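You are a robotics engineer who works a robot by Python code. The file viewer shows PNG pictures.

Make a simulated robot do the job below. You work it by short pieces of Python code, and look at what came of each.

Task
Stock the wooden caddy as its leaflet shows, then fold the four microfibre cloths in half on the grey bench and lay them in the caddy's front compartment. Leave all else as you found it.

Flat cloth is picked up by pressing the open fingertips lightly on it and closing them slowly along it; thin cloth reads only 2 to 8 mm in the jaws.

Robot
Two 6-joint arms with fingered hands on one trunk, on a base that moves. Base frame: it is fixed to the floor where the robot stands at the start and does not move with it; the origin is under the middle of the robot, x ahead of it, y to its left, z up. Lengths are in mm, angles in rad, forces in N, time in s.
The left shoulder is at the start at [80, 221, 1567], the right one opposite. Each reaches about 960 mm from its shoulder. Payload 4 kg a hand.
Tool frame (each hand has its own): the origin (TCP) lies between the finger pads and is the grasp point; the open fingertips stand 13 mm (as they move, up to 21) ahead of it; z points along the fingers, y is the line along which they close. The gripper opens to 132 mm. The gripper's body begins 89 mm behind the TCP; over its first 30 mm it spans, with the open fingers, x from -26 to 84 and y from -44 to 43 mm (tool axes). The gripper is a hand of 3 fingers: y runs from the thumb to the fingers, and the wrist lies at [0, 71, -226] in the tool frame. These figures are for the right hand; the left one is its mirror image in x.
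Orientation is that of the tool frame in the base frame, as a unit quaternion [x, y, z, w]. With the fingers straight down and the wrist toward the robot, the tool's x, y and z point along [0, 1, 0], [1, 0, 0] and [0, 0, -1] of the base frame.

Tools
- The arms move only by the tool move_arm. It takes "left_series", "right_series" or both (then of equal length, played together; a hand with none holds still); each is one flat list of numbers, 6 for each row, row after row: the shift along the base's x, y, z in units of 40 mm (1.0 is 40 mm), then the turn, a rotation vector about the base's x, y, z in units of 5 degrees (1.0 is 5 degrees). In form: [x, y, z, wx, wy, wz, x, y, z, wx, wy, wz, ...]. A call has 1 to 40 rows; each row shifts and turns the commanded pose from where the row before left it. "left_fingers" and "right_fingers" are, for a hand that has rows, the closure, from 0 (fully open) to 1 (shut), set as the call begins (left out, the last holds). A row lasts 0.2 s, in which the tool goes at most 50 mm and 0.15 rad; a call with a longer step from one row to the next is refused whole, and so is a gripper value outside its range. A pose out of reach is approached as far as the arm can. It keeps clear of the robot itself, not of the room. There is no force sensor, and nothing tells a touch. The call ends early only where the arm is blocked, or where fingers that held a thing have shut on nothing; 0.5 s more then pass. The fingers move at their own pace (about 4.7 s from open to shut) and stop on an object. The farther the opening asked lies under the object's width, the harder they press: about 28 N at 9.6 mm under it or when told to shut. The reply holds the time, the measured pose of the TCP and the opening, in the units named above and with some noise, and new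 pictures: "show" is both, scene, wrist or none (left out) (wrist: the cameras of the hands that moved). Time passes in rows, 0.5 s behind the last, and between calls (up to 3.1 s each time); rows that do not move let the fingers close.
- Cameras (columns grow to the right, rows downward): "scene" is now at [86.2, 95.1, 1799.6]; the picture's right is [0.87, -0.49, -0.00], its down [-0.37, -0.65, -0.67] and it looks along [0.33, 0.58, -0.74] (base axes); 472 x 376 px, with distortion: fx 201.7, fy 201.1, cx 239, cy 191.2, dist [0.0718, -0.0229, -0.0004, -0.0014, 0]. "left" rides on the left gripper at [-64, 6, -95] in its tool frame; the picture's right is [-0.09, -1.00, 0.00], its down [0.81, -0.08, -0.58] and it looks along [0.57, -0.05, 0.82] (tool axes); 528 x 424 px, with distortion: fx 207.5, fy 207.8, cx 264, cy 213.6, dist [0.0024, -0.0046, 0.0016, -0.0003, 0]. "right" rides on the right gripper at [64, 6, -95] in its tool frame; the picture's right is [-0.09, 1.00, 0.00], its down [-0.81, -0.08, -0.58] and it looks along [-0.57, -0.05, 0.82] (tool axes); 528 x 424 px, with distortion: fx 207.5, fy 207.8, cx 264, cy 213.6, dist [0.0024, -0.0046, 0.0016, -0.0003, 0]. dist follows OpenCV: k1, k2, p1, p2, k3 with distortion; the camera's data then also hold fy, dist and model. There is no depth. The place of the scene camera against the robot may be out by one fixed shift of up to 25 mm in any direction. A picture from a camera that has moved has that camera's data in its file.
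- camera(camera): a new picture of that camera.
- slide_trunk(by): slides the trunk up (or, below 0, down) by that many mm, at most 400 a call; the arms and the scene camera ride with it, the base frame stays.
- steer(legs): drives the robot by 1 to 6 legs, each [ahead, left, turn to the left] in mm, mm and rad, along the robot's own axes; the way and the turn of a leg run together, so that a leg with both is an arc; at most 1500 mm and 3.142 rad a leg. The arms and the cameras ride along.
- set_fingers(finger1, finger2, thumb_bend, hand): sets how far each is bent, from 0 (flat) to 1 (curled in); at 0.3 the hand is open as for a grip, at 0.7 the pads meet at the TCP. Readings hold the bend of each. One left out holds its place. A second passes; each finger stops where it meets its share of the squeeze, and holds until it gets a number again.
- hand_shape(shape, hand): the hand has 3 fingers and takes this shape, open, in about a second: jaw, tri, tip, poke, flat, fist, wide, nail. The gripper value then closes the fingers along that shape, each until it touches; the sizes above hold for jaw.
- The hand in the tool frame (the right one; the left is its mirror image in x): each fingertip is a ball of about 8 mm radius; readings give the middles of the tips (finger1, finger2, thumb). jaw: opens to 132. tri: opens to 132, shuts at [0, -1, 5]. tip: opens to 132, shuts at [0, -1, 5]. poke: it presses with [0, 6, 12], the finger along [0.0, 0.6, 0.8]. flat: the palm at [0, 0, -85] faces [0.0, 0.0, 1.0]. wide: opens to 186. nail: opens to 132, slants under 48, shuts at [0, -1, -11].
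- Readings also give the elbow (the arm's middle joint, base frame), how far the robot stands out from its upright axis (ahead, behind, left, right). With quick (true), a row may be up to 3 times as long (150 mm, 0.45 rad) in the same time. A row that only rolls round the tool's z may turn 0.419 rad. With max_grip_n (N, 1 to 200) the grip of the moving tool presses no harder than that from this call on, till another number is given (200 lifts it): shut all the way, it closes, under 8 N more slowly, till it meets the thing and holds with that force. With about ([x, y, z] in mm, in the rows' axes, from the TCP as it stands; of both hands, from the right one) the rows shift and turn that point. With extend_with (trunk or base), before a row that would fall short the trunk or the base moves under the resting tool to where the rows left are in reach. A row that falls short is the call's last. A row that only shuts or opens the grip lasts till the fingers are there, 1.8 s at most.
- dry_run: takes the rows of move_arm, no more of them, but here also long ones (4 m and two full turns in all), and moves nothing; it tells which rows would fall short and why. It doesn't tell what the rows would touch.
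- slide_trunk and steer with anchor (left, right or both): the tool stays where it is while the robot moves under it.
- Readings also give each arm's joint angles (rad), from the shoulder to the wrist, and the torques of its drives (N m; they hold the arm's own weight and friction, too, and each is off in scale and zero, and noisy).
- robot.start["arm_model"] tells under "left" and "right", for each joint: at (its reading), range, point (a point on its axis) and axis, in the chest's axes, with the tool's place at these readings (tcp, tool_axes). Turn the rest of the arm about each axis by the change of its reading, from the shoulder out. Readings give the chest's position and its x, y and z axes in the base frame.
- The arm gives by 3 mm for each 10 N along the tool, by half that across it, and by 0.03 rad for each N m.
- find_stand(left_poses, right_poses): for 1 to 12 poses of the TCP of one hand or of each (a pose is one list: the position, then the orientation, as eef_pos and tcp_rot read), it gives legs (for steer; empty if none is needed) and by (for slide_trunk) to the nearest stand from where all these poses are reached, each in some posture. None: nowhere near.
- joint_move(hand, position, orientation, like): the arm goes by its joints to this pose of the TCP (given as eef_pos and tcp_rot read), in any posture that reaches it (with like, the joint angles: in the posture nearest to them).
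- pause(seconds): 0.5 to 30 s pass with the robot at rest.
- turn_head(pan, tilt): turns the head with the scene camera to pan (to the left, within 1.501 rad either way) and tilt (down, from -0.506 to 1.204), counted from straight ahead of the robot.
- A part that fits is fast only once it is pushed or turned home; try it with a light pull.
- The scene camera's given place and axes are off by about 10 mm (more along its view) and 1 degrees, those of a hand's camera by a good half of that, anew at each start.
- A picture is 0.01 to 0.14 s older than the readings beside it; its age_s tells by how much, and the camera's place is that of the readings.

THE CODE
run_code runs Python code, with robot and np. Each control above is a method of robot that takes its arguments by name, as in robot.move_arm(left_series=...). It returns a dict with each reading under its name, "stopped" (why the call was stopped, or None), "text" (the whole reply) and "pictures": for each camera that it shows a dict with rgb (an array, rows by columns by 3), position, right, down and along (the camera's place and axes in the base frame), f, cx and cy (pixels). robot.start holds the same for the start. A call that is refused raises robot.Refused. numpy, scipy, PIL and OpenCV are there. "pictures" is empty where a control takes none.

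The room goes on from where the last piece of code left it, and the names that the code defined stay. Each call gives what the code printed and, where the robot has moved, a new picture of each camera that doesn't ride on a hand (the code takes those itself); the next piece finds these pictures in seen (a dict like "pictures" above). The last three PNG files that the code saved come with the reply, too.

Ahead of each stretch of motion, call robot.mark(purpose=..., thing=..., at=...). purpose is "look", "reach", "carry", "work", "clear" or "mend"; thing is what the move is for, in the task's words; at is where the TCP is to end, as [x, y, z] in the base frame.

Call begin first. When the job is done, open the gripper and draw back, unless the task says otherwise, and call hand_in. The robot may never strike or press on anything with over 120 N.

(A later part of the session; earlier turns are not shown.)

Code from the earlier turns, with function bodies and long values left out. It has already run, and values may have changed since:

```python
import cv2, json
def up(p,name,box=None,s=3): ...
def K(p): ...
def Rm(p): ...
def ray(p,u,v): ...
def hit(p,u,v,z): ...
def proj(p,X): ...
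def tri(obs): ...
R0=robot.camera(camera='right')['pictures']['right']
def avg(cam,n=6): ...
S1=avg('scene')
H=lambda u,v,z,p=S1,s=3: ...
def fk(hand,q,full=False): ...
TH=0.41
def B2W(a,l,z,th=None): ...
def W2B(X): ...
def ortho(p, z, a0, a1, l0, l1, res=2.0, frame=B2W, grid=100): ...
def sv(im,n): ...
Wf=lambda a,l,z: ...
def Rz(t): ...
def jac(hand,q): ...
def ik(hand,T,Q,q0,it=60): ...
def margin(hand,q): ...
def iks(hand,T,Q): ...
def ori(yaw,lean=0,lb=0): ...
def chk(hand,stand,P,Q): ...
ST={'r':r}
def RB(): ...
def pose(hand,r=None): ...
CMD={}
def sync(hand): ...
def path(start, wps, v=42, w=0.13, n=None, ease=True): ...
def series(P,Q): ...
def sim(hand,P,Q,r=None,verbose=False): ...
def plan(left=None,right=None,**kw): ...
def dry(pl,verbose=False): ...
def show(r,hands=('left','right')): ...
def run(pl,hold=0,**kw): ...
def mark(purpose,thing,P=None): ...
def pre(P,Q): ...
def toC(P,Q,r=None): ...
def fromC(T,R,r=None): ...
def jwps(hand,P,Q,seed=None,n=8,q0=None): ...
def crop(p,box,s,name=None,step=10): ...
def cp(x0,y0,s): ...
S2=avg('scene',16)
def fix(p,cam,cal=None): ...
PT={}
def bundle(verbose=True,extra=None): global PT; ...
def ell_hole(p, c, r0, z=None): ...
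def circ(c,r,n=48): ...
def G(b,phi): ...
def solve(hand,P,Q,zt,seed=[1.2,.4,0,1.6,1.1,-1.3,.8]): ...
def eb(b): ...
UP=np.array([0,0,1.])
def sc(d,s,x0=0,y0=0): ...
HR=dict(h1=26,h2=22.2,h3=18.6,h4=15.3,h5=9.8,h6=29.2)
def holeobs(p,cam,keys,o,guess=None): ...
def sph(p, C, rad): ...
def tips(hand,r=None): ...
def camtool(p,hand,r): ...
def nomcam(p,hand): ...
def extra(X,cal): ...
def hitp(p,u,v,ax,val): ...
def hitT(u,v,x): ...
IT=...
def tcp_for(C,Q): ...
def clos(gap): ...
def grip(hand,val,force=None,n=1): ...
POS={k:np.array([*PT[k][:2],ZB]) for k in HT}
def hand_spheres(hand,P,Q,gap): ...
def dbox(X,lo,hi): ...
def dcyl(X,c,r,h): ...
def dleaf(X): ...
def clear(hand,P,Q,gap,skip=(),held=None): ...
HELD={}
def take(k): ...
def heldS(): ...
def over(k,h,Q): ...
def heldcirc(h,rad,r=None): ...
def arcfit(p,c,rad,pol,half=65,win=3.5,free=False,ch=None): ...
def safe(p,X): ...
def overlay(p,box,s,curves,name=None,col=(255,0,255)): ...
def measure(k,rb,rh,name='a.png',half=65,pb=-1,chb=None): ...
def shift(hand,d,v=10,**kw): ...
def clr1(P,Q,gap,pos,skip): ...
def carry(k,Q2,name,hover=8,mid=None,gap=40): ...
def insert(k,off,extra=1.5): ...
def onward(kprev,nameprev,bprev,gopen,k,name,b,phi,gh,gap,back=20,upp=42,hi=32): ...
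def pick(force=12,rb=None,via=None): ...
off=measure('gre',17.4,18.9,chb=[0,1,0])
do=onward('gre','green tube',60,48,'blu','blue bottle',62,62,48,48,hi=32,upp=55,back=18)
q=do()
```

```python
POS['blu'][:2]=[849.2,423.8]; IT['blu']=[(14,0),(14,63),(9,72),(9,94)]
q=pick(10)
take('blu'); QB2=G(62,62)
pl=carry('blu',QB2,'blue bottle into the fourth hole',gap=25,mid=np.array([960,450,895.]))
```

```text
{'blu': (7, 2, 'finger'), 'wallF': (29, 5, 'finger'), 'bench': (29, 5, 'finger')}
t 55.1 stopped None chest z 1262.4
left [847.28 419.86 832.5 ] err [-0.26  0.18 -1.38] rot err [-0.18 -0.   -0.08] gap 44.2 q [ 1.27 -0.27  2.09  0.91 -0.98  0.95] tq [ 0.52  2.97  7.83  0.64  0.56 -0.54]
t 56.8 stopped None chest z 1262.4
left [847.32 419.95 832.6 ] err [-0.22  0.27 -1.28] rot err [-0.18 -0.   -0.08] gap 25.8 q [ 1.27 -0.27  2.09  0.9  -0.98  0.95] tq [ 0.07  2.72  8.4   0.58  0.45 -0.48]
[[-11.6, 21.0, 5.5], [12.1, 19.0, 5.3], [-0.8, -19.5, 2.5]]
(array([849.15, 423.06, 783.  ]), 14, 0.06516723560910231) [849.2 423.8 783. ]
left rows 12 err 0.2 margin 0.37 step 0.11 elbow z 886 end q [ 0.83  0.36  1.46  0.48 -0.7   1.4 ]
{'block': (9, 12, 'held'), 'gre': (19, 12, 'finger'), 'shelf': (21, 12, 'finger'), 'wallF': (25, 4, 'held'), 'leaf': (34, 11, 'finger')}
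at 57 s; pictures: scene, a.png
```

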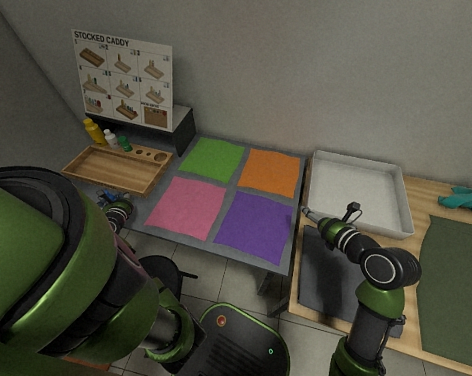

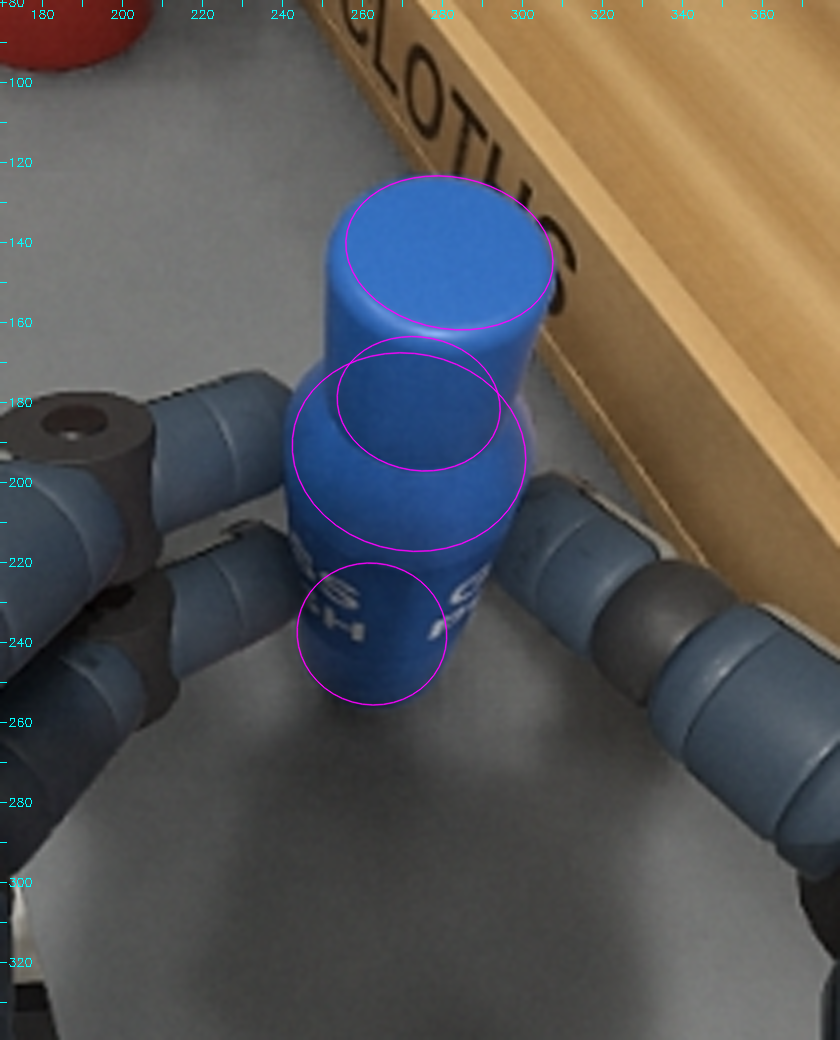

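```python
r=run(pl)
off=measure('blu',14,15.5,chb=[0,.3,.7])
```

```text
t 59.6 stopped None chest z 1262.4
left [1121.94  481.05  869.1 ] err [ 0.19  0.64 -1.66] rot err [-0.18 -0.   -0.08] gap 25.4 q [ 0.83  0.35  1.48  0.49 -0.71  1.4 ] tq [ 0.65 15.26  8.1   0.26  0.91 -0.52]
pred base [1123.81  484.9   819.5 ] base (array([1124.07,  484.63,  819.5 ]), 14, 0.07697652921765004) hole (array([1123.77,  484.8 ,  811.97]), 15.5, 0.005634331999718019) offset [-0.3   0.17 -7.53]
at 60 s; pictures: scene, a.png
```

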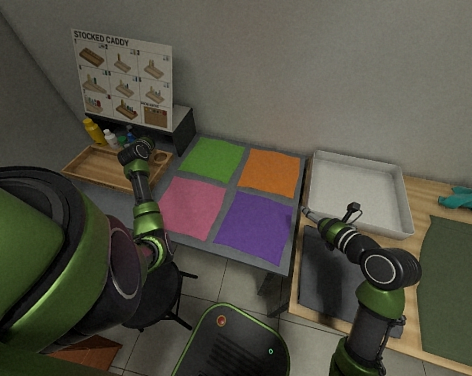

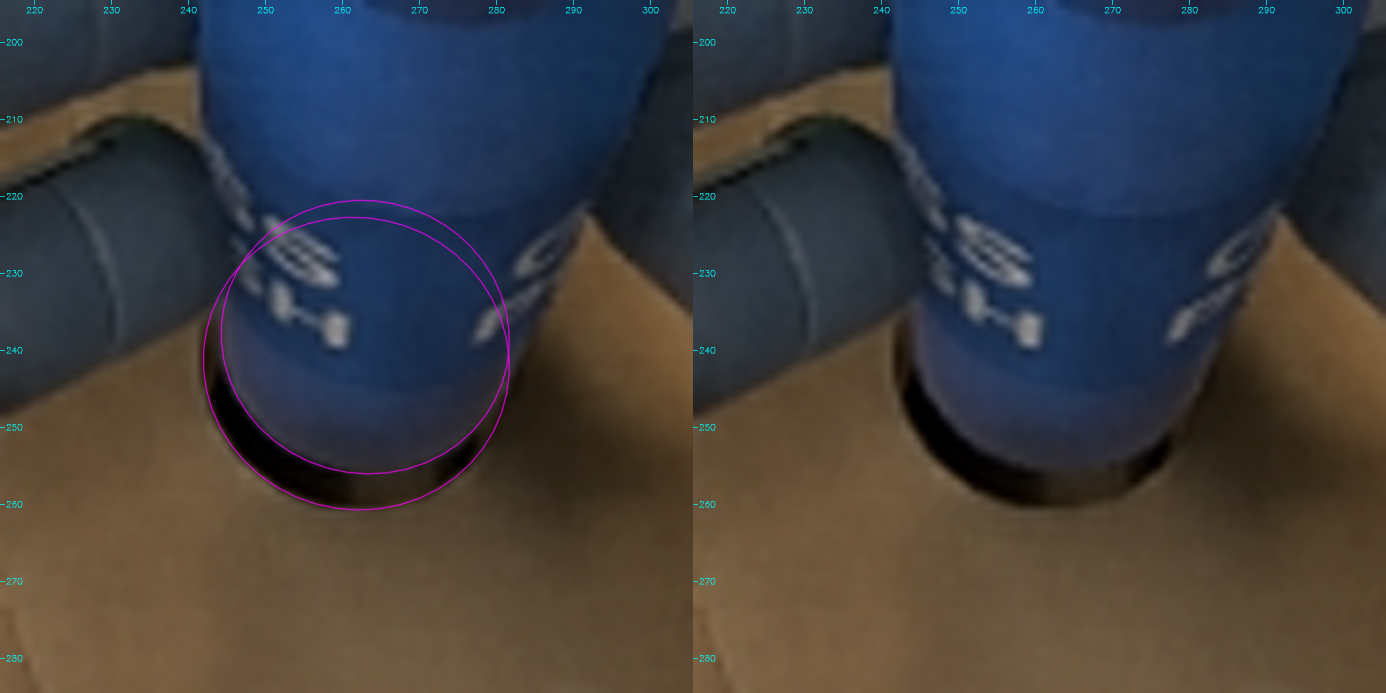

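```python
r=insert('blu',off)
POS['red'][:2]=[845.5,626.5]
do=onward('blu','blue bottle',62,42,'bru','brush',66,58,58,40,hi=38,upp=32,back=32)
```

```text
t 61.2 stopped None chest z 1262.5
left [1121.52  481.35  840.4 ] err [ 0.07  0.76 -0.33] rot err [-0.05 -0.07 -0.08] gap 25.4 q [ 0.83  0.34  1.41  0.54 -0.64  1.33] tq [ 0.78 12.76  6.9   0.2   0.44 -0.34]
base [1123.45  485.3   790.81]
left rows 13 err 0.2 margin 0.41 step 0.10 elbow z 907 end q [ 1.46  0.38  1.49  0.92 -1.15  0.97]
{'blu': (6, 0, 'finger'), 'block': (7, 0, 'finger'), 'bru': (16, 11, 'finger'), 'gre': (19, 0, 'finger'), 'red': (24, 13, 'finger'), 'shelf': (34, 1, 'finger')}
{'block': (7, 0, 'finger'), 'blu': (7, 0, 'finger'), 'bru': (16, 11, 'finger'), 'gre': (19, 0, 'finger'), 'red': (24, 13, 'finger'), 'shelf': (34, 1, 'finger')}
{'bru': (9, 4, 'finger'), 'red': (16, 6, 'finger'), 'wallF': (23, 6, 'finger'), 'wallL': (28, 6, 'finger')}
at 61 s; pictures: scene, a.png
```

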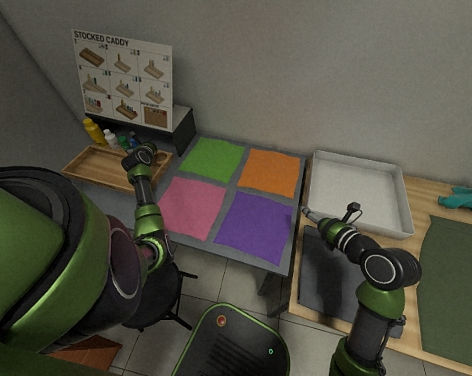

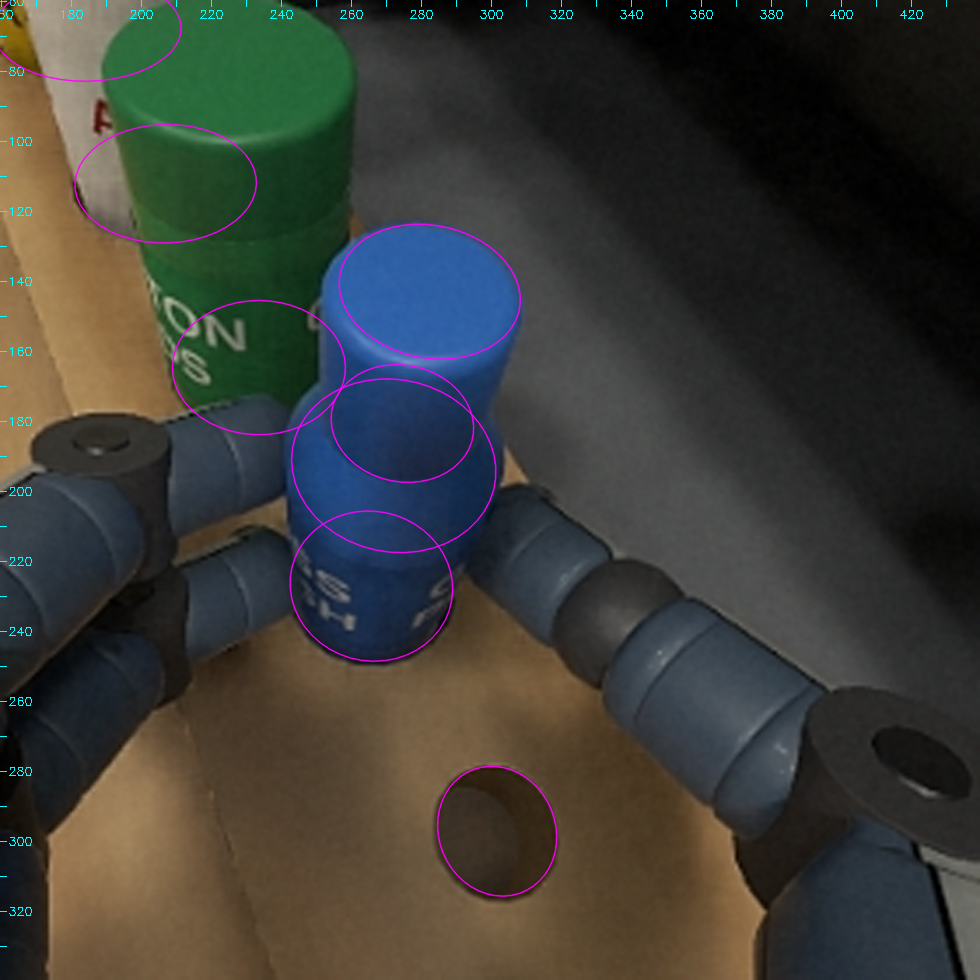

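```python
q=do()
print(arcfit(q,POS['bru'],8.5,0,half=70,win=4),POS['bru'])
overlay(q,(200,90,340,280),6,[circ(POS['bru']+h*UP,r_) for r_,h in [(8.5,0),(8.5,69),(8.5,82),(11,113)]],'b.png');
```

```text
t 62.4 stopped None chest z 1262.4
left [1121.06  481.54  839.  ] err [-0.39  0.96 -1.73] rot err [-0.18 -0.   -0.08] gap 41.4 q [ 0.83  0.34  1.41  0.54 -0.64  1.33] tq [ 0.23 14.69  8.35  0.19  0.7  -0.48]
[[-12.0, 29.2, 4.7], [12.2, 29.2, 5.3], [0.0, -30.2, 3.7]]
t 65.5 stopped None chest z 1262.4
left [848.44 668.62 873.5 ] err [ 0.49  0.99 -1.62] rot err [ 0.13 -0.03 -0.03] gap 39.8 q [ 1.46  0.38  1.5   0.92 -1.15  0.97] tq [ 0.42 14.74  7.66  0.66  0.53 -0.52]
(array([862.2 , 699.15, 783.  ]), 8.5, 0.08451583999848865) [862.34 699.96 783.  ]
at 65 s; pictures: scene, a.png, b.png
```

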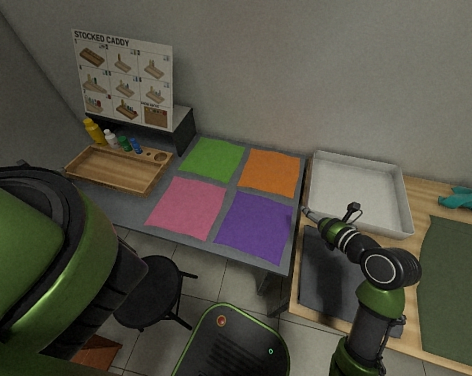

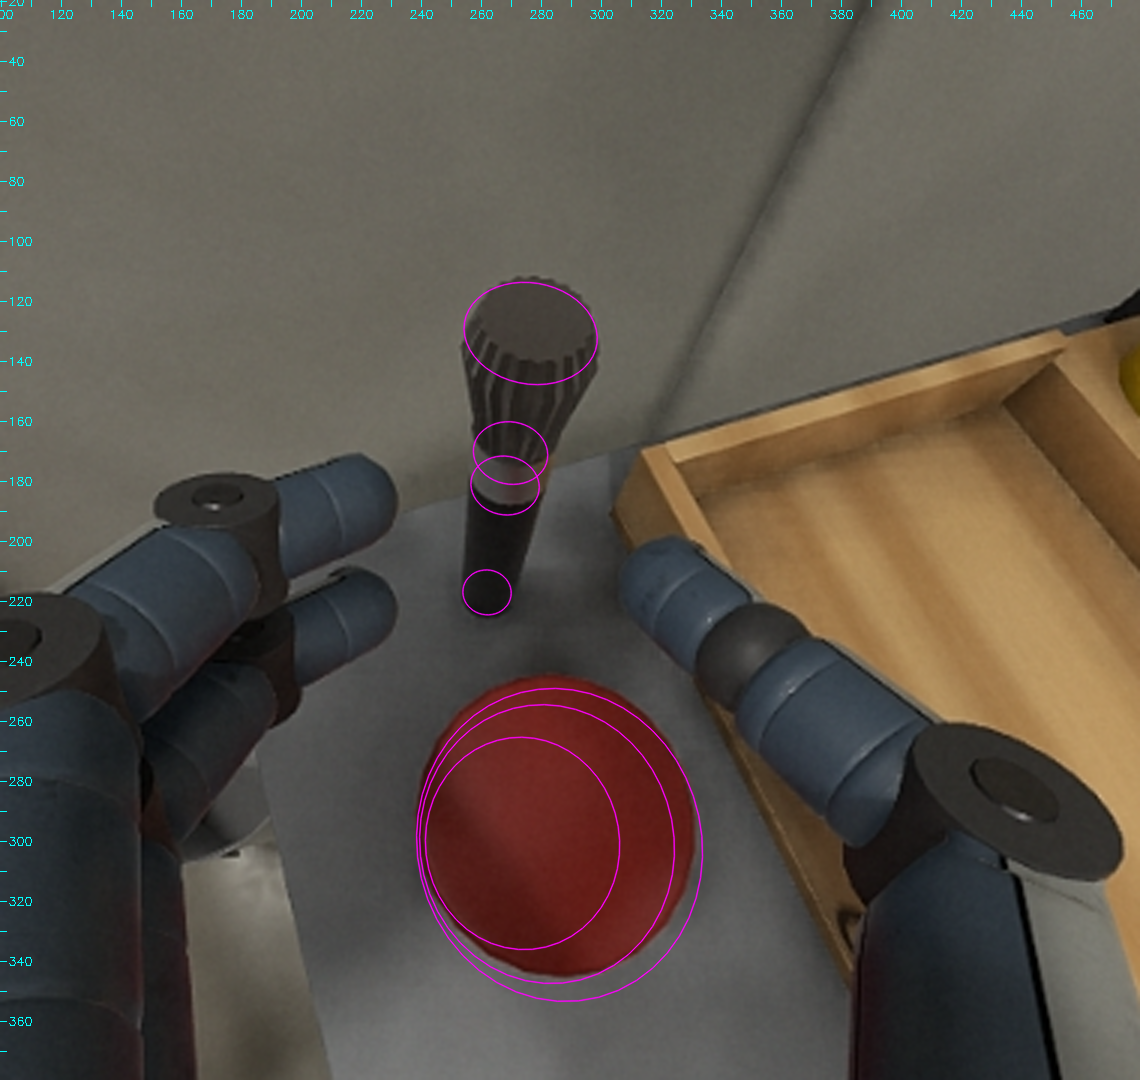

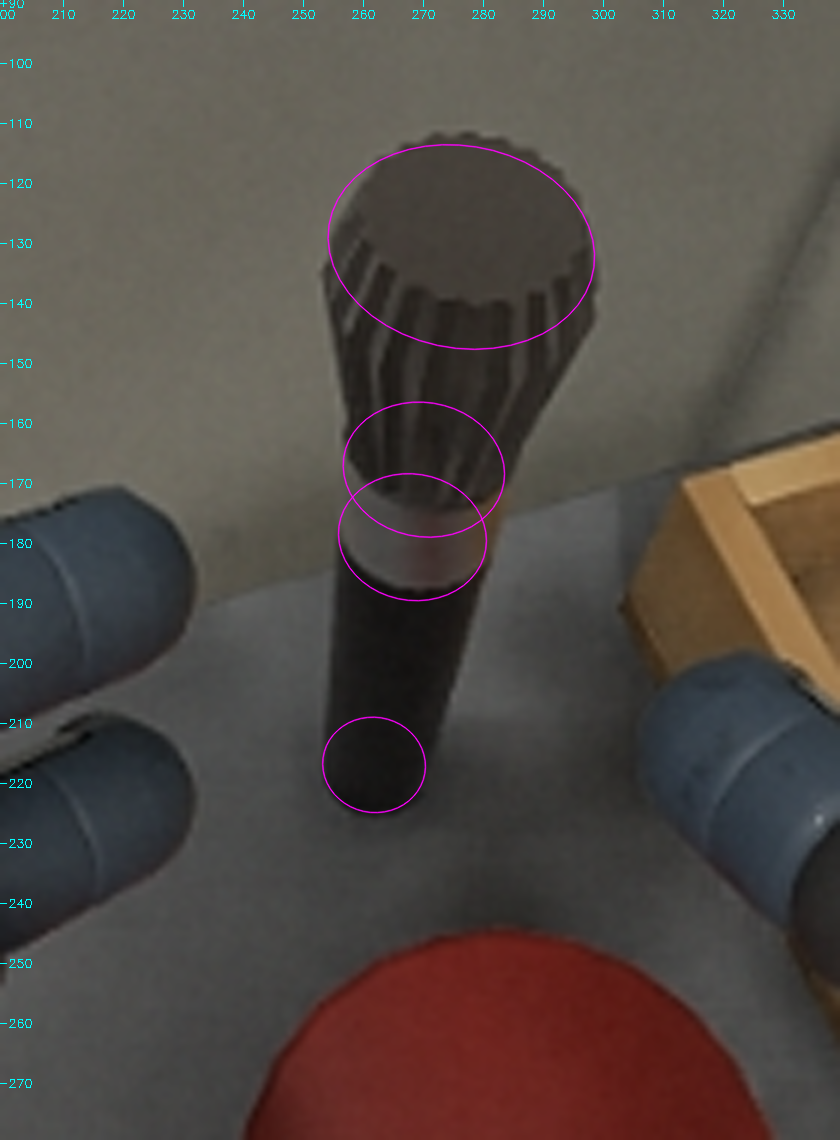

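```python
c=arcfit(q,POS['red']+60*UP+[0,3,0],27.5,0,half=180,win=4,free=True,ch=[1,-1,0]); print('red',c)
POS['red'][:2]=c[0][:2]
POS['bru'][:2]=[862.3,699.5]; IT['bru']=[(8.5,0),(8.5,71),(8.5,86),(11,114)]
ST['next']=('bru',G(66,69),68,40)
q=pick(9)
```

```text
red (array([846.47, 629.68, 843.  ]), np.float64(27.638536481647133), 0.007798315429017367)
{'bru': (7, 4, 'finger'), 'red': (15, 4, 'finger'), 'wallF': (33, 4, 'finger')}
t 66.8 stopped None chest z 1262.4
left [860.7  696.33 851.6 ] err [-0.08  1.24 -1.83] rot err [-0.35 -0.13  0.03] gap 35.8 q [ 1.46  0.39  1.3   1.13 -0.95  0.62] tq [ 0.2  15.75  8.23  0.64  0.25 -0.42]
t 68.6 stopped None chest z 1262.4
left [860.7  696.33 851.7 ] err [-0.08  1.24 -1.73] rot err [-0.35 -0.13  0.03] gap 13.4 q [ 1.46  0.39  1.3   1.13 -0.95  0.62] tq [ 0.22 15.24  8.3   0.72  0.29 -0.51]
[[-12.1, 13.7, 5.1], [12.5, 13.6, 5.2], [-0.5, -14.6, 3.3]]
(array([863.95, 698.43, 783.  ]), 8.5, 0.1846280112508665) [862.3 699.5 783. ]
at 69 s; pictures: scene, a.png
```

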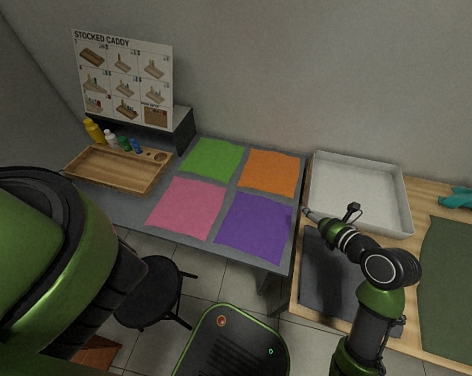

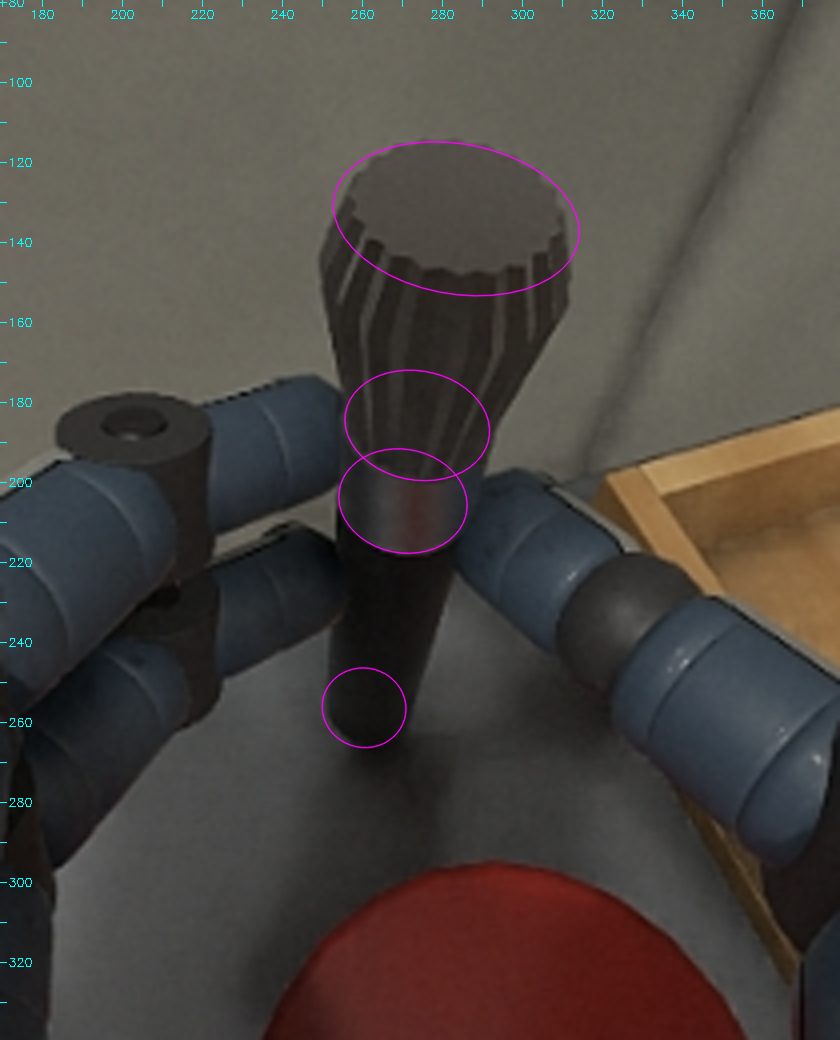

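```python
POS['bru'][:2]=[863.9,698.5]; take('bru'); Q5=G(66,69)
P0,Q0=CMD['left']; Pt=over('bru',9.2,Q5)-[0,.7,0]; Pw=Pt+[-34,-4,20]
pl=plan(left=[(P0+[3,0,50],Q0,25),((960,610,925),Q5),(Pw,Q5)]); sim('left',*pl['left']); clear('left',*pl['left'],14,skip=['bru','bench'],held=heldS())
mark('carry','brush into the fifth hole',over('bru',-21,Q5))
r=run(pl)
Lb=avg('left',8); q=fix(Lb,'left'); P,Q=pose('left'); B=P+Q@HELD['base']
b=arcfit(q,B,8.5,1,half=80,win=3); print(B,b,arcfit(q,B,8.5,1,half=85,win=3,free=True))
overlay(q,(200,100,360,300),5,[heldcirc(h,r_) for r_,h in IT['bru'][1:]]+[circ(b[0],8.5)]+[circ(PT[j],HR[j]) for j in HR],'a.png');
```

```text
left rows 13 err 0.0 margin 0.41 step 0.11 elbow z 903 end q [ 0.74  0.2   1.74  0.23 -0.66  1.59]
{'red': (13, 0, 'finger'), 'block': (29, 13, 'held'), 'wallF': (30, 4, 'held'), 'blu': (31, 12, 'held')}
t 71.8 stopped None chest z 1262.4
left [1087.19  430.95  908.2 ] err [ 0.44  0.58 -1.67] rot err [-0.38 -0.07 -0.03] gap 13.4 q [ 0.74  0.19  1.75  0.23 -0.67  1.59] tq [-0.07 11.62  8.16  0.11  0.95 -0.55]
[1090.32  433.09  839.5 ] (array([1090.1 ,  434.16,  839.5 ]), 8.5, 0.08229119120340446) (array([1090.23,  434.4 ,  839.5 ]), np.float64(8.713533893214908), 0.008052851526848101)
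at 72 s; pictures: scene, a.png
```

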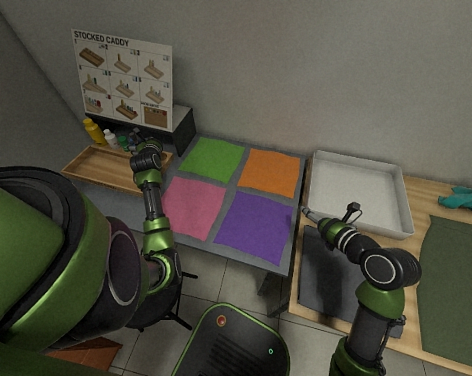

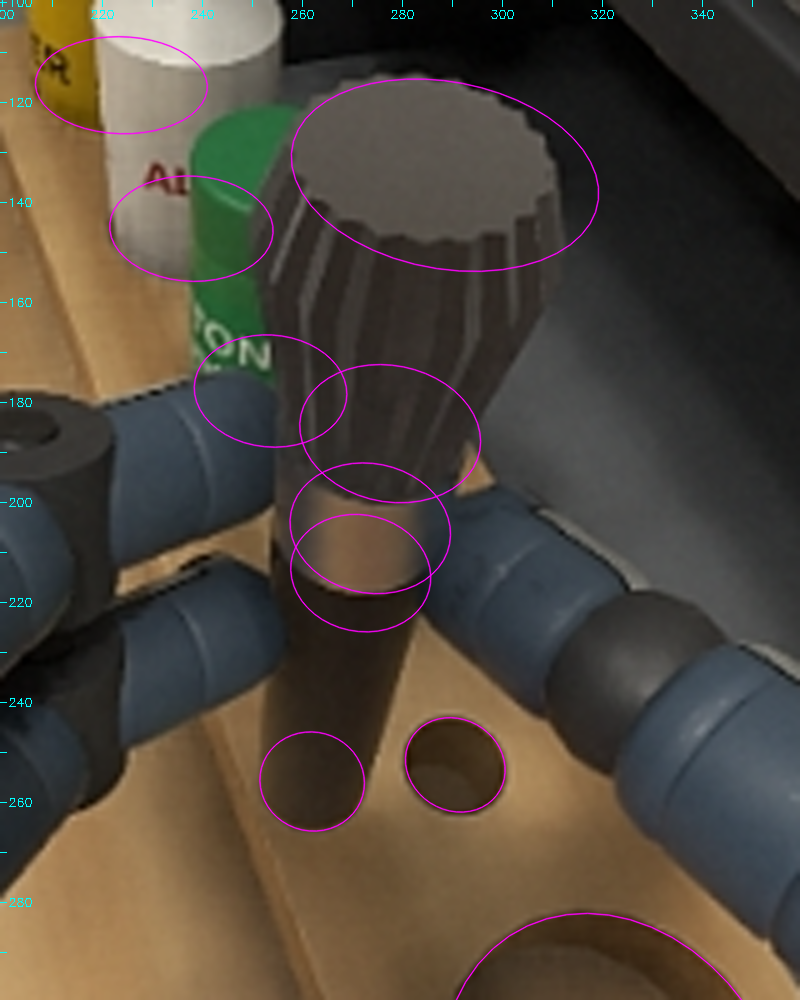

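```python
h=arcfit(q,PT['h5'],9.9,1,half=180,win=2.5,free=True); print(h)
PT['h5'][:2]=h[0][:2]
HELD['base']=Q.T@(b[0]-P)
d=h[0]-b[0]+6*UP; P0=CMD['left'][0]
pl=plan(left=[(P0+d+[-4,0,8],Q5,20),(P0+d,Q5,8)],ease=False); r=run(pl)
off=measure('bru',8.5,9.9,pb=0)
```

```text
(array([1123.6 ,  437.44,  811.98]), np.float64(10.190397364874972), 0.08430529052530726)
t 72.8 stopped None chest z 1262.4
left [1120.72  434.59  886.7 ] err [ 0.47  0.94 -1.65] rot err [-0.38 -0.07 -0.03] gap 13.3 q [ 0.71  0.26  1.6   0.21 -0.57  1.61] tq [ 0.13 13.58  8.06  0.07  0.95 -0.53]
pred base [1123.63  437.8   818.  ] base (array([1123.19,  438.09,  818.  ]), 8.5, 0.07373197346199661) hole (array([1123.5 ,  437.08,  811.98]), 9.9, 0.07080597429574763) offset [ 0.32 -1.01 -6.02]
at 73 s; pictures: scene, a.png
```

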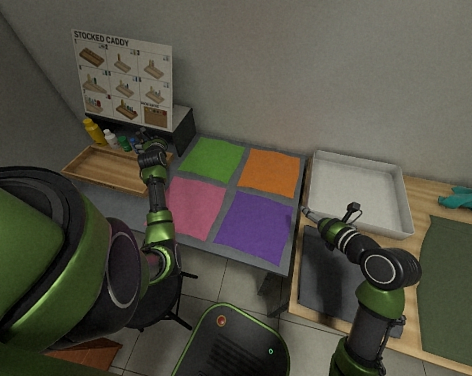

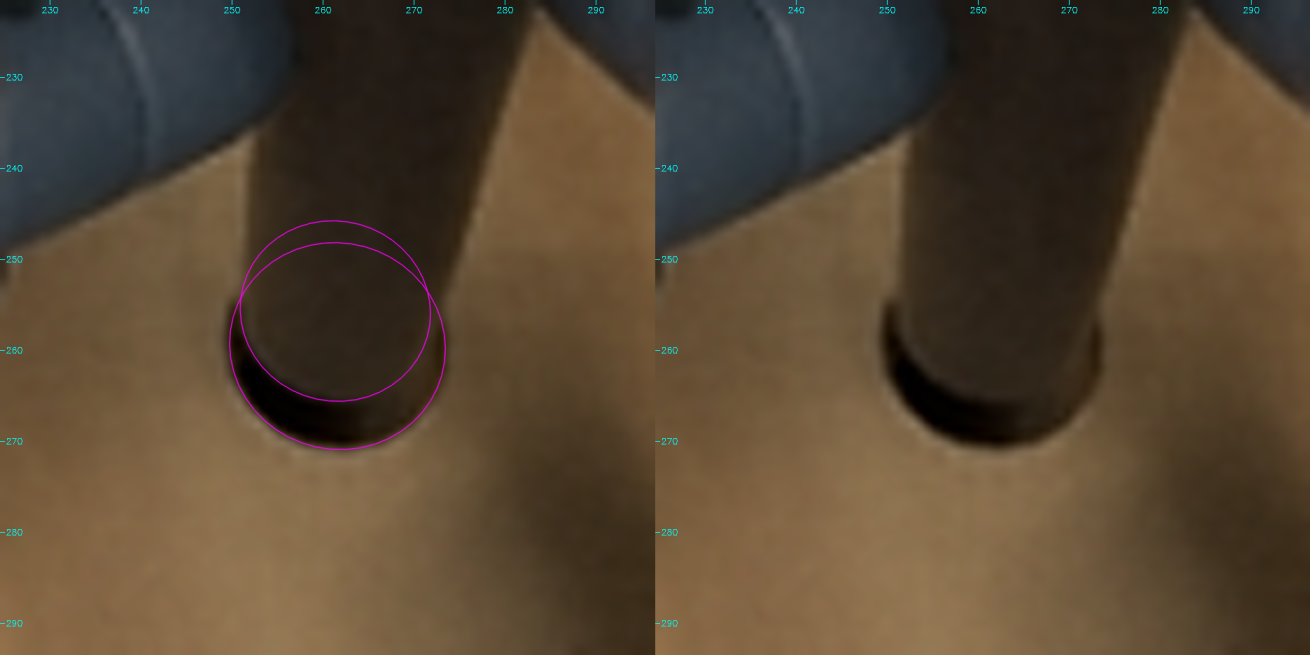

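```python
r=insert('bru',np.array([.1,-.65,off[2]]))
IT['red']=[(27.6,0),(27.6,46),(27.6,60)]
do=onward('bru','brush',66,34,'red','red jar',48,60,45,76,hi=22,upp=45,back=20)
```

```text
t 74.4 stopped None chest z 1262.5
left [1120.15  433.53  859.5 ] err [-0.2   0.53 -0.33] rot err [-0.23 -0.19  0.03] gap 13.3 q [ 0.71  0.25  1.53  0.24 -0.5   1.58] tq [ 0.19 10.66  6.75  0.2   0.42 -0.33]
base [1123.2   436.92  790.81]
left rows 13 err 0.2 margin 0.30 step 0.18 elbow z 895 end q [ 1.57  0.32  1.55  1.12 -1.48  0.74]
{'bru': (5, 0, 'finger'), 'red': (10, 13, 'finger'), 'blu': (18, 0, 'finger'), 'shelf': (25, 0, 'finger'), 'block': (26, 0, 'finger')}
{'shelf': (17, 0, 'finger'), 'red': (22, 13, 'finger'), 'bru': (23, 4, 'finger'), 'block': (27, 0, 'finger'), 'blu': (27, 0, 'finger'), 'sideR': (28, 2, 'finger'), 'leaf': (34, 2, 'finger')}
{'red': (10, 4, 'finger'), 'wallF': (23, 6, 'finger'), 'bench': (26, 6, 'finger')}
at 74 s; pictures: scene, a.png
```

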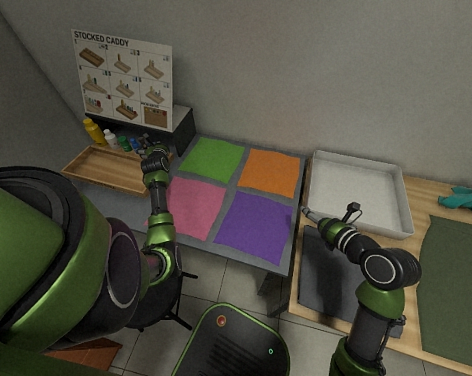

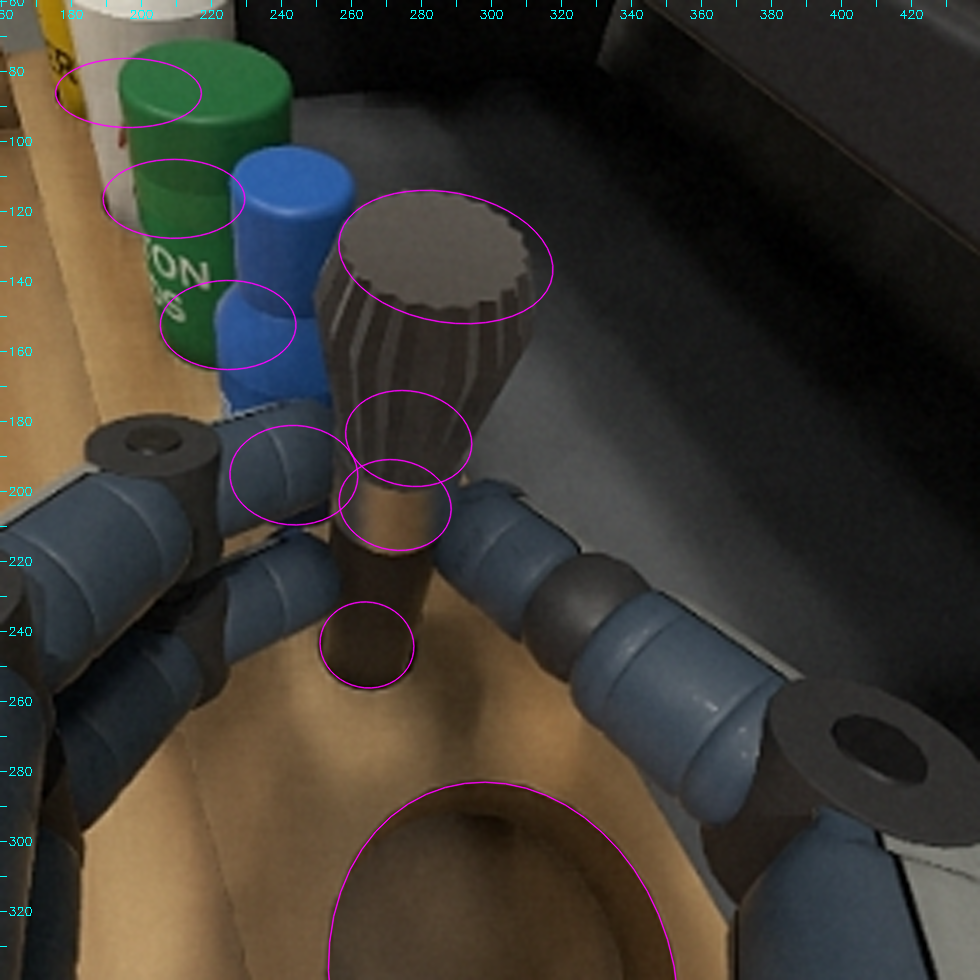

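```python
print(arcfit(fix(avg('left',4),'left'),PT['h6'],29.4,1,half=180,win=2.5,free=True),PT['h6'])
q=do()
print(arcfit(q,POS['red'],27.6,0,half=60,win=2.5,ch=[1,-1,0]),arcfit(q,POS['red']+60*UP,27.6,0,half=180,win=2.5,ch=[1,-1,0]),POS['red'])
```

```text
(array([1123.34,  376.03,  811.97]), np.float64(29.510927787250115), 0.06783211823352125) [1123.46  376.06  811.97]
t 75.6 stopped None chest z 1262.4
left [1120.   433.7  857.7] err [-0.34  0.7  -2.13] rot err [-0.38 -0.07 -0.03] gap 32.3 q [ 0.71  0.25  1.53  0.24 -0.5   1.58] tq [ 0.02 13.19  8.35 -0.04  0.85 -0.45]
[[-12.0, 24.2, 5.5], [12.1, 24.7, 5.0], [0.8, -26.2, 3.4]]
t 79.0 stopped None chest z 1262.4
left [830.91 613.   874.2 ] err [ 0.15  0.75 -0.8 ] rot err [-0.05 -0.29 -0.07] gap 75.8 q [ 1.58  0.32  1.56  1.13 -1.48  0.73] tq [-0.27 12.91  7.48  0.8   0.37 -0.44]
(array([845.35, 629.28, 783.  ]), 27.6, 0.0900256141862783) (array([845.21, 628.79, 843.  ]), 27.6, 0.09727565621932155) [846.47 629.68 783.  ]
at 79 s; pictures: scene, a.png
```

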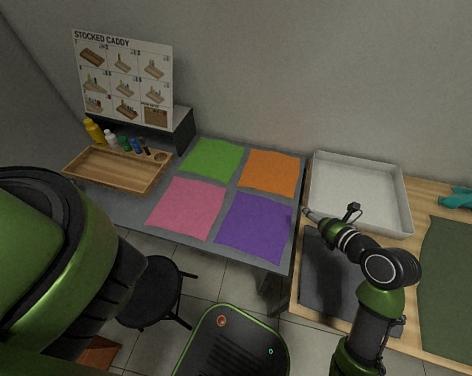

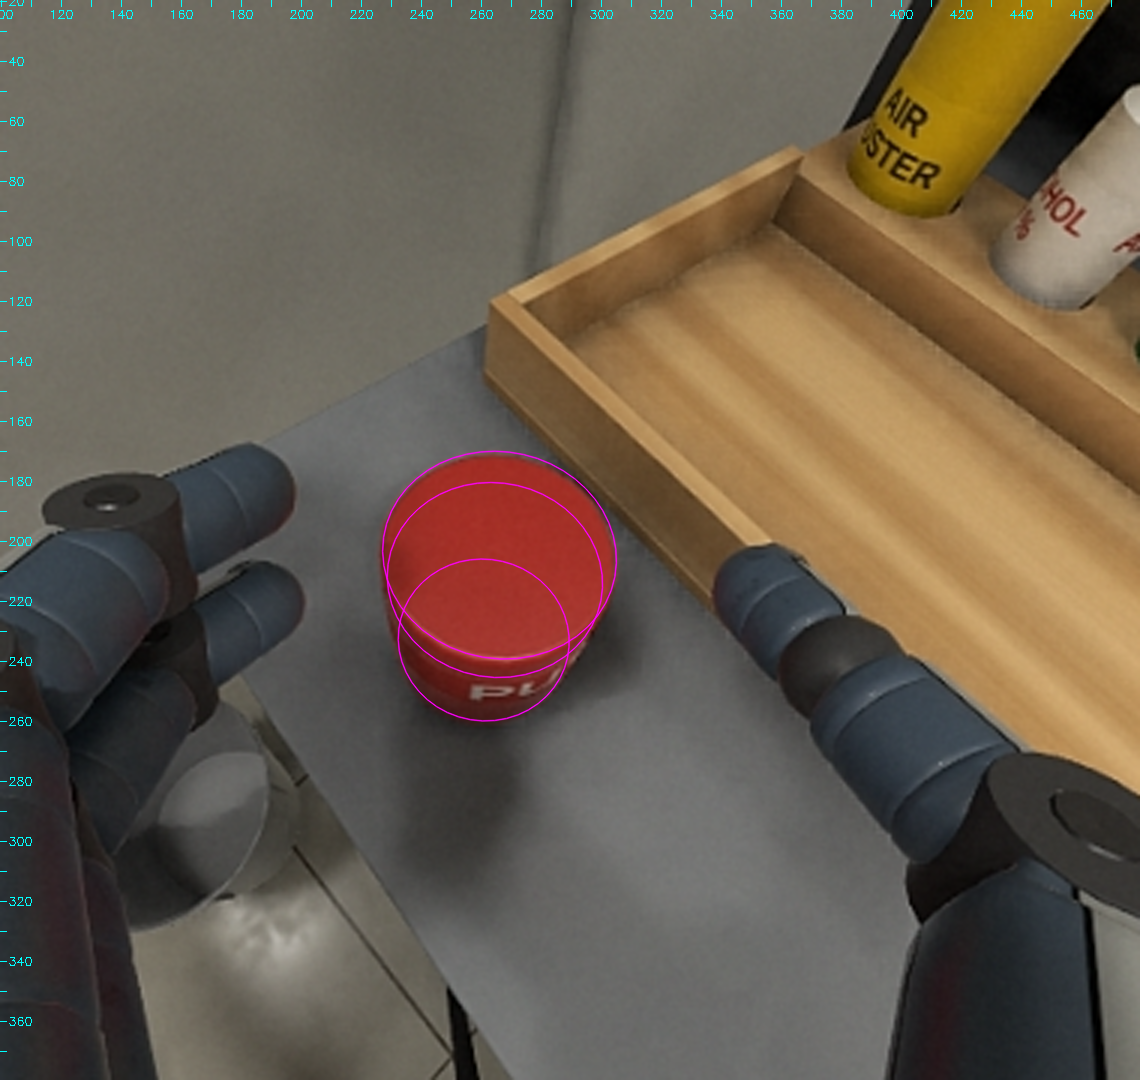

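```python
POS['red'][:2]=[845.3,629]
q=pick(12)
take('red'); Q6=G(48,60)
P0,Q0=CMD['left']; Pt=over('red',9.2,Q6)-[.2,.7,0]
pl=plan(left=[(P0+[2,-2,48],Q0,25),((950,500,897),Q6),(Pt+[-34,-6,20],Q6),(Pt,Q6,20)]); sim('left',*pl['left']); clear('left',*pl['left'],52,skip=['red','bench'],held=heldS())
clear('left',*path((Pt,Q6),[(over('red',-21,Q6),Q6,10)]),68,skip=['red'])
```

```text
{'red': (8, 4, 'finger'), 'wallF': (26, 4, 'finger'), 'bench': (27, 4, 'finger')}
t 80.2 stopped None chest z 1262.4
left [843.1  626.23 829.  ] err [ 0.12  0.81 -2.  ] rot err [-0.13 -0.2   0.05] gap 72.5 q [ 1.55  0.35  1.39  1.14 -1.4   0.61] tq [ 0.03 14.51  7.62  0.92  0.3  -0.51]
t 81.7 stopped None chest z 1262.4
left [843.33 626.02 828.9 ] err [ 0.35  0.6  -2.1 ] rot err [-0.11 -0.04 -0.06] gap 51.5 q [ 1.55  0.35  1.39  1.14 -1.4   0.61] tq [ 0.38 15.11  7.99  0.91  0.23 -0.5 ]
[[-11.6, 33.7, 4.8], [12.1, 34.6, 4.9], [-0.2, -33.6, 4.3]]
(array([845.36, 628.65, 783.  ]), 27.6, 0.0822794077416661) [845.3 629.  783. ]
left rows 15 err 0.2 margin 0.32 step 0.11 elbow z 893 end q [ 0.75  0.21  1.7   0.62 -0.88  1.29]
{'block': (9, 15, 'held'), 'wallR': (14, 14, 'held'), 'sideR': (20, 15, 'finger'), 'bru': (21, 15, 'finger'), 'shelf': (26, 15, 'finger'), 'wallF': (28, 5, 'held')}
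{'block': (3, 5, 'finger'), 'sideR': (14, 0, 'finger'), 'bru': (19, 5, 'finger'), 'shelf': (23, 0, 'finger'), 'wallR': (31, 5, 'finger'), 'bench': (32, 5, 'finger')}
at 82 s; pictures: scene, a.png
```

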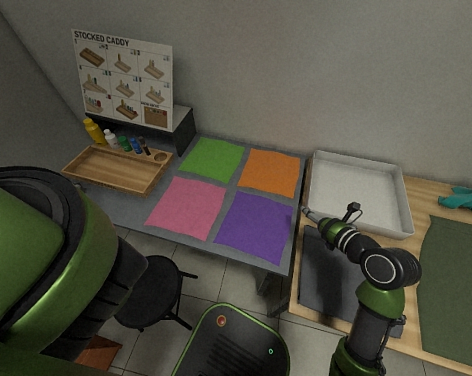

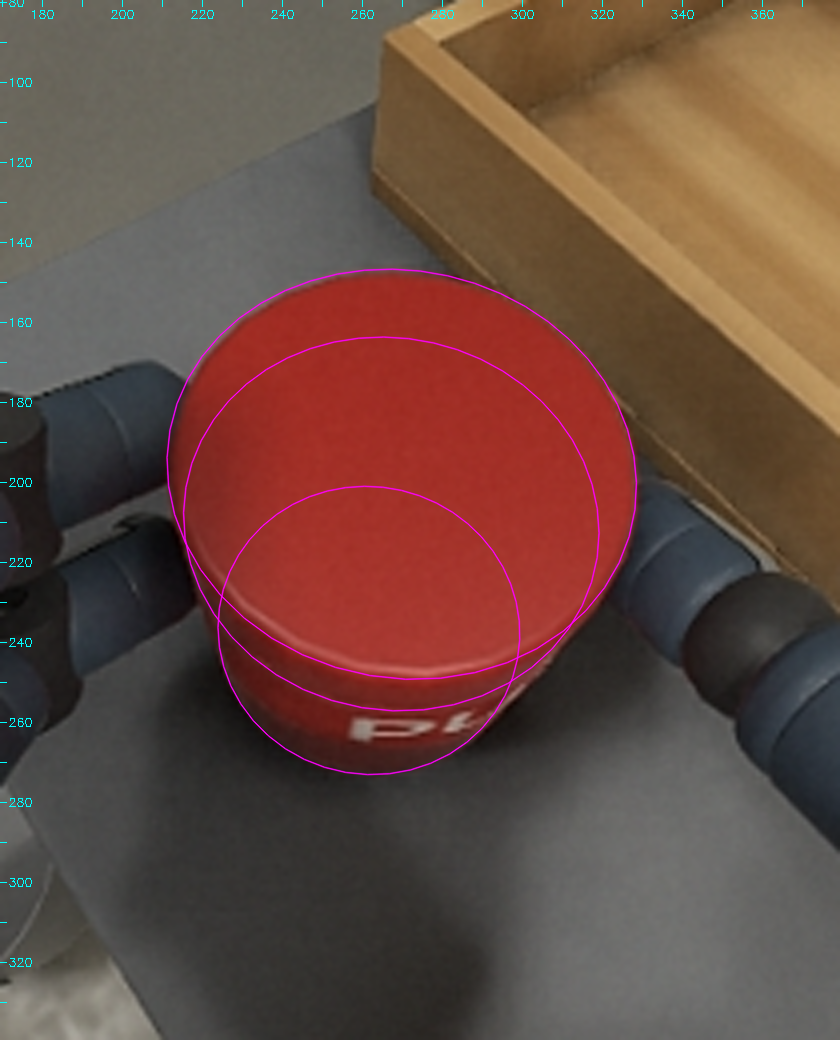

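```python
mark('carry','red jar into the rightmost hole',over('red',-21,Q6))
r=run(pl)
off=measure('red',27.6,29.3,chb=[1,0,0])
```

```text
t 85.2 stopped None chest z 1262.4
left [1122.16  372.68  865.1 ] err [ 0.83  0.39 -1.97] rot err [-0.11 -0.04 -0.06] gap 51.5 q [ 0.75  0.2   1.71  0.63 -0.88  1.28] tq [ 0.49 12.52  8.66  0.45  0.91 -0.63]
pred base [1124.13  375.66  819.2 ] base (array([1124.23,  375.53,  819.2 ]), 27.6, 0.08465532470654089) hole (array([1122.74,  375.9 ,  811.97]), 29.3, 0.09725577628822535) offset [-1.48  0.37 -7.23]
at 85 s; pictures: scene, a.png
```

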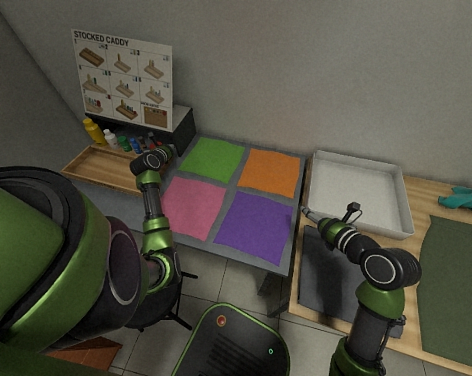

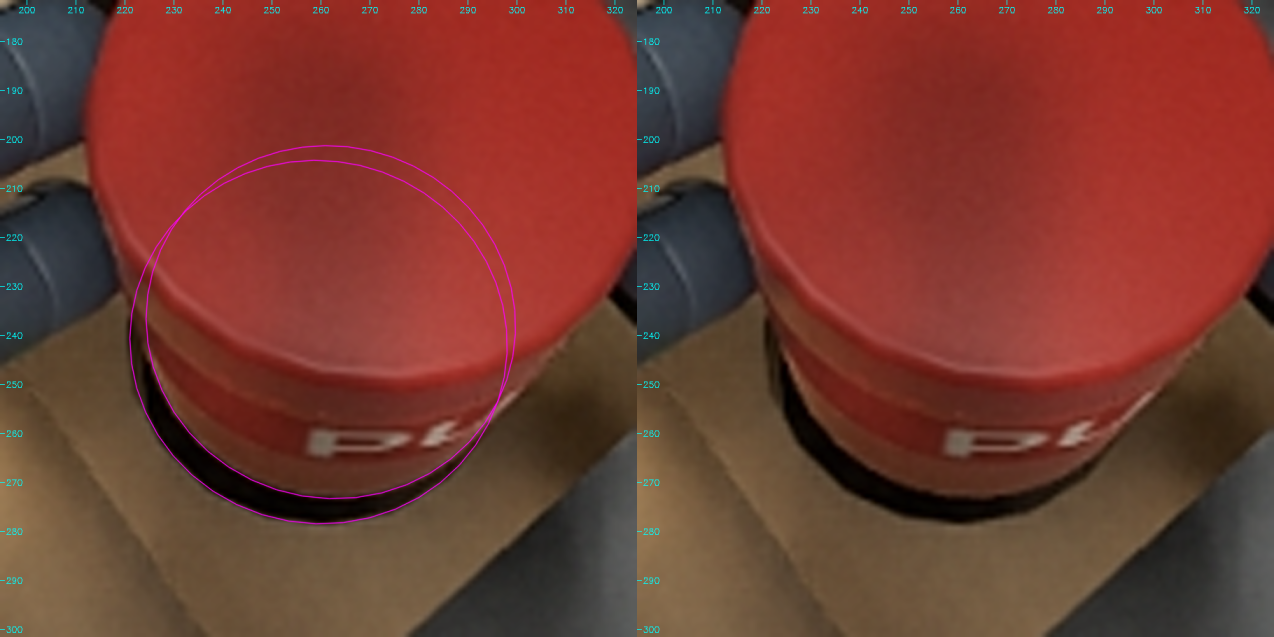

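```python
r=insert('red',off*[.9,1,1])
```

```text
t 86.7 stopped None chest z 1262.4
left [1120.81  373.6   836.7 ] err [ 0.82  0.93 -0.65] rot err [-0.11 -0.04 -0.06] gap 51.5 q [ 0.76  0.18  1.64  0.67 -0.82  1.22] tq [ 0.65 10.55  7.88  0.43  0.65 -0.47]
base [1122.78  376.57  790.8 ]
at 87 s; pictures: scene, a.png
```

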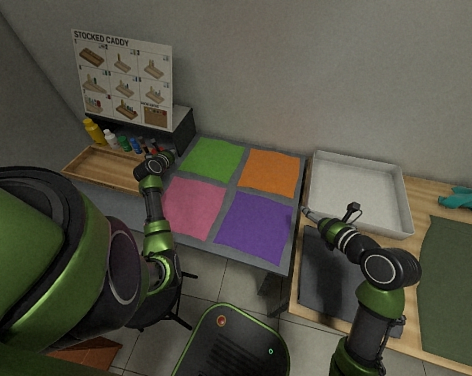

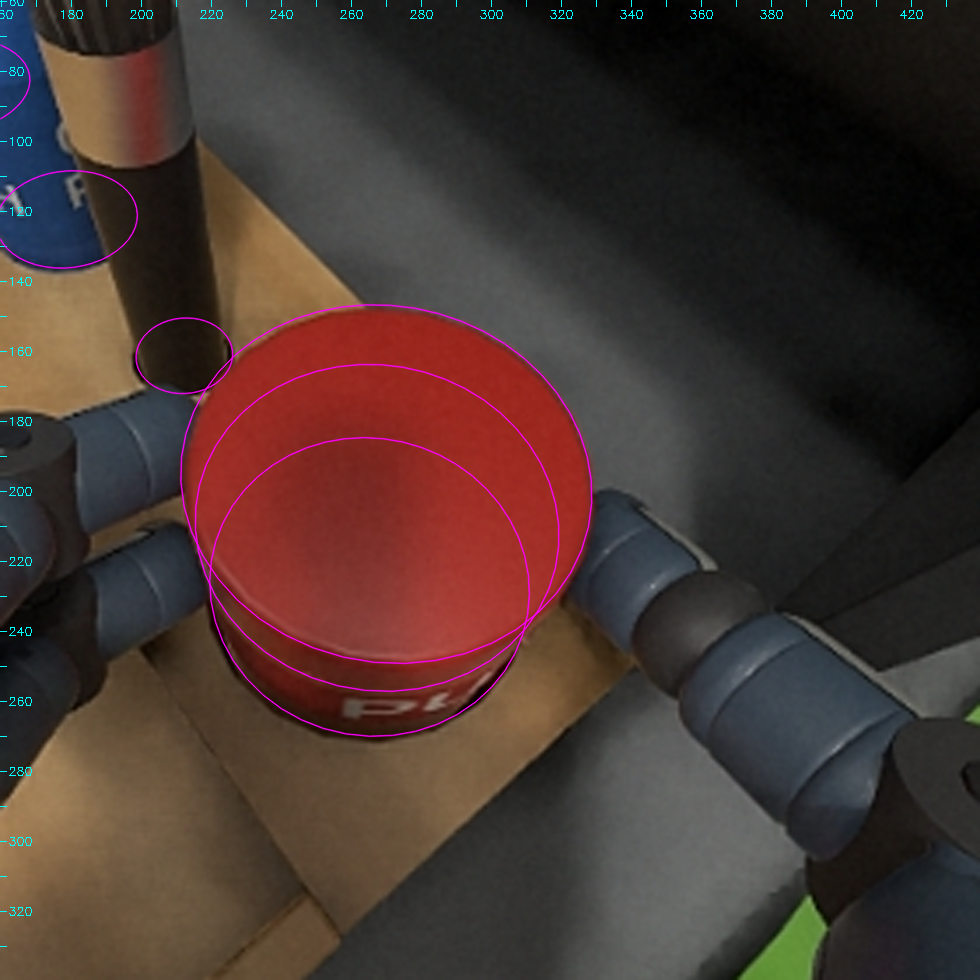

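```python
S5=avg('scene',12)
crop(S5,(90,230,330,376),5,'a.png')
rx,ry,rh=r['robot x, y, heading']; print(rx,ry,rh,W2B([rx,ry,0]),rh-TH)
def outline(c,h,z):
    pts=[]
    for cx,cy,a0 in((105,122,0),(-160,122,90),(-160,-122,180),(105,-122,270)):
        for t in np.radians(np.linspace(a0,a0+90,8)): pts.append([cx+122*np.cos(t),cy+122*np.sin(t),0])
    pts.append(pts[0]); return np.array(pts)@Rz(h).T+[c[0],c[1],z]
c0=W2B([rx,ry,0])
ims=[]
for p,cam in ((S5,'scene'),(S2,'scene'),(S1,'scene'),(R0,'right')):
    im=ortho(fix(p,cam),0,100,1000,-550,550,1.7)
    o=outline(c0,rh-TH,0); cv2.polylines(im,[np.c_[(550-o[:,1])/1.7,(1000-o[:,0])/1.7].astype(np.int32)],False,(255,0,255),1); ims.append(im)
sv(np.vstack([np.hstack(ims[:2]),np.hstack(ims[2:])]),'b.png')
overlay(fix(S5,'scene'),(90,230,330,376),5,[outline(c0,rh-TH,220)[[*range(24,33),*range(0,9)]]],'a.png');
```

```text
482.0 19.1 0.236 [ 449.67 -174.61    0.  ] -0.174
at 87 s; pictures: b.png, a.png
```

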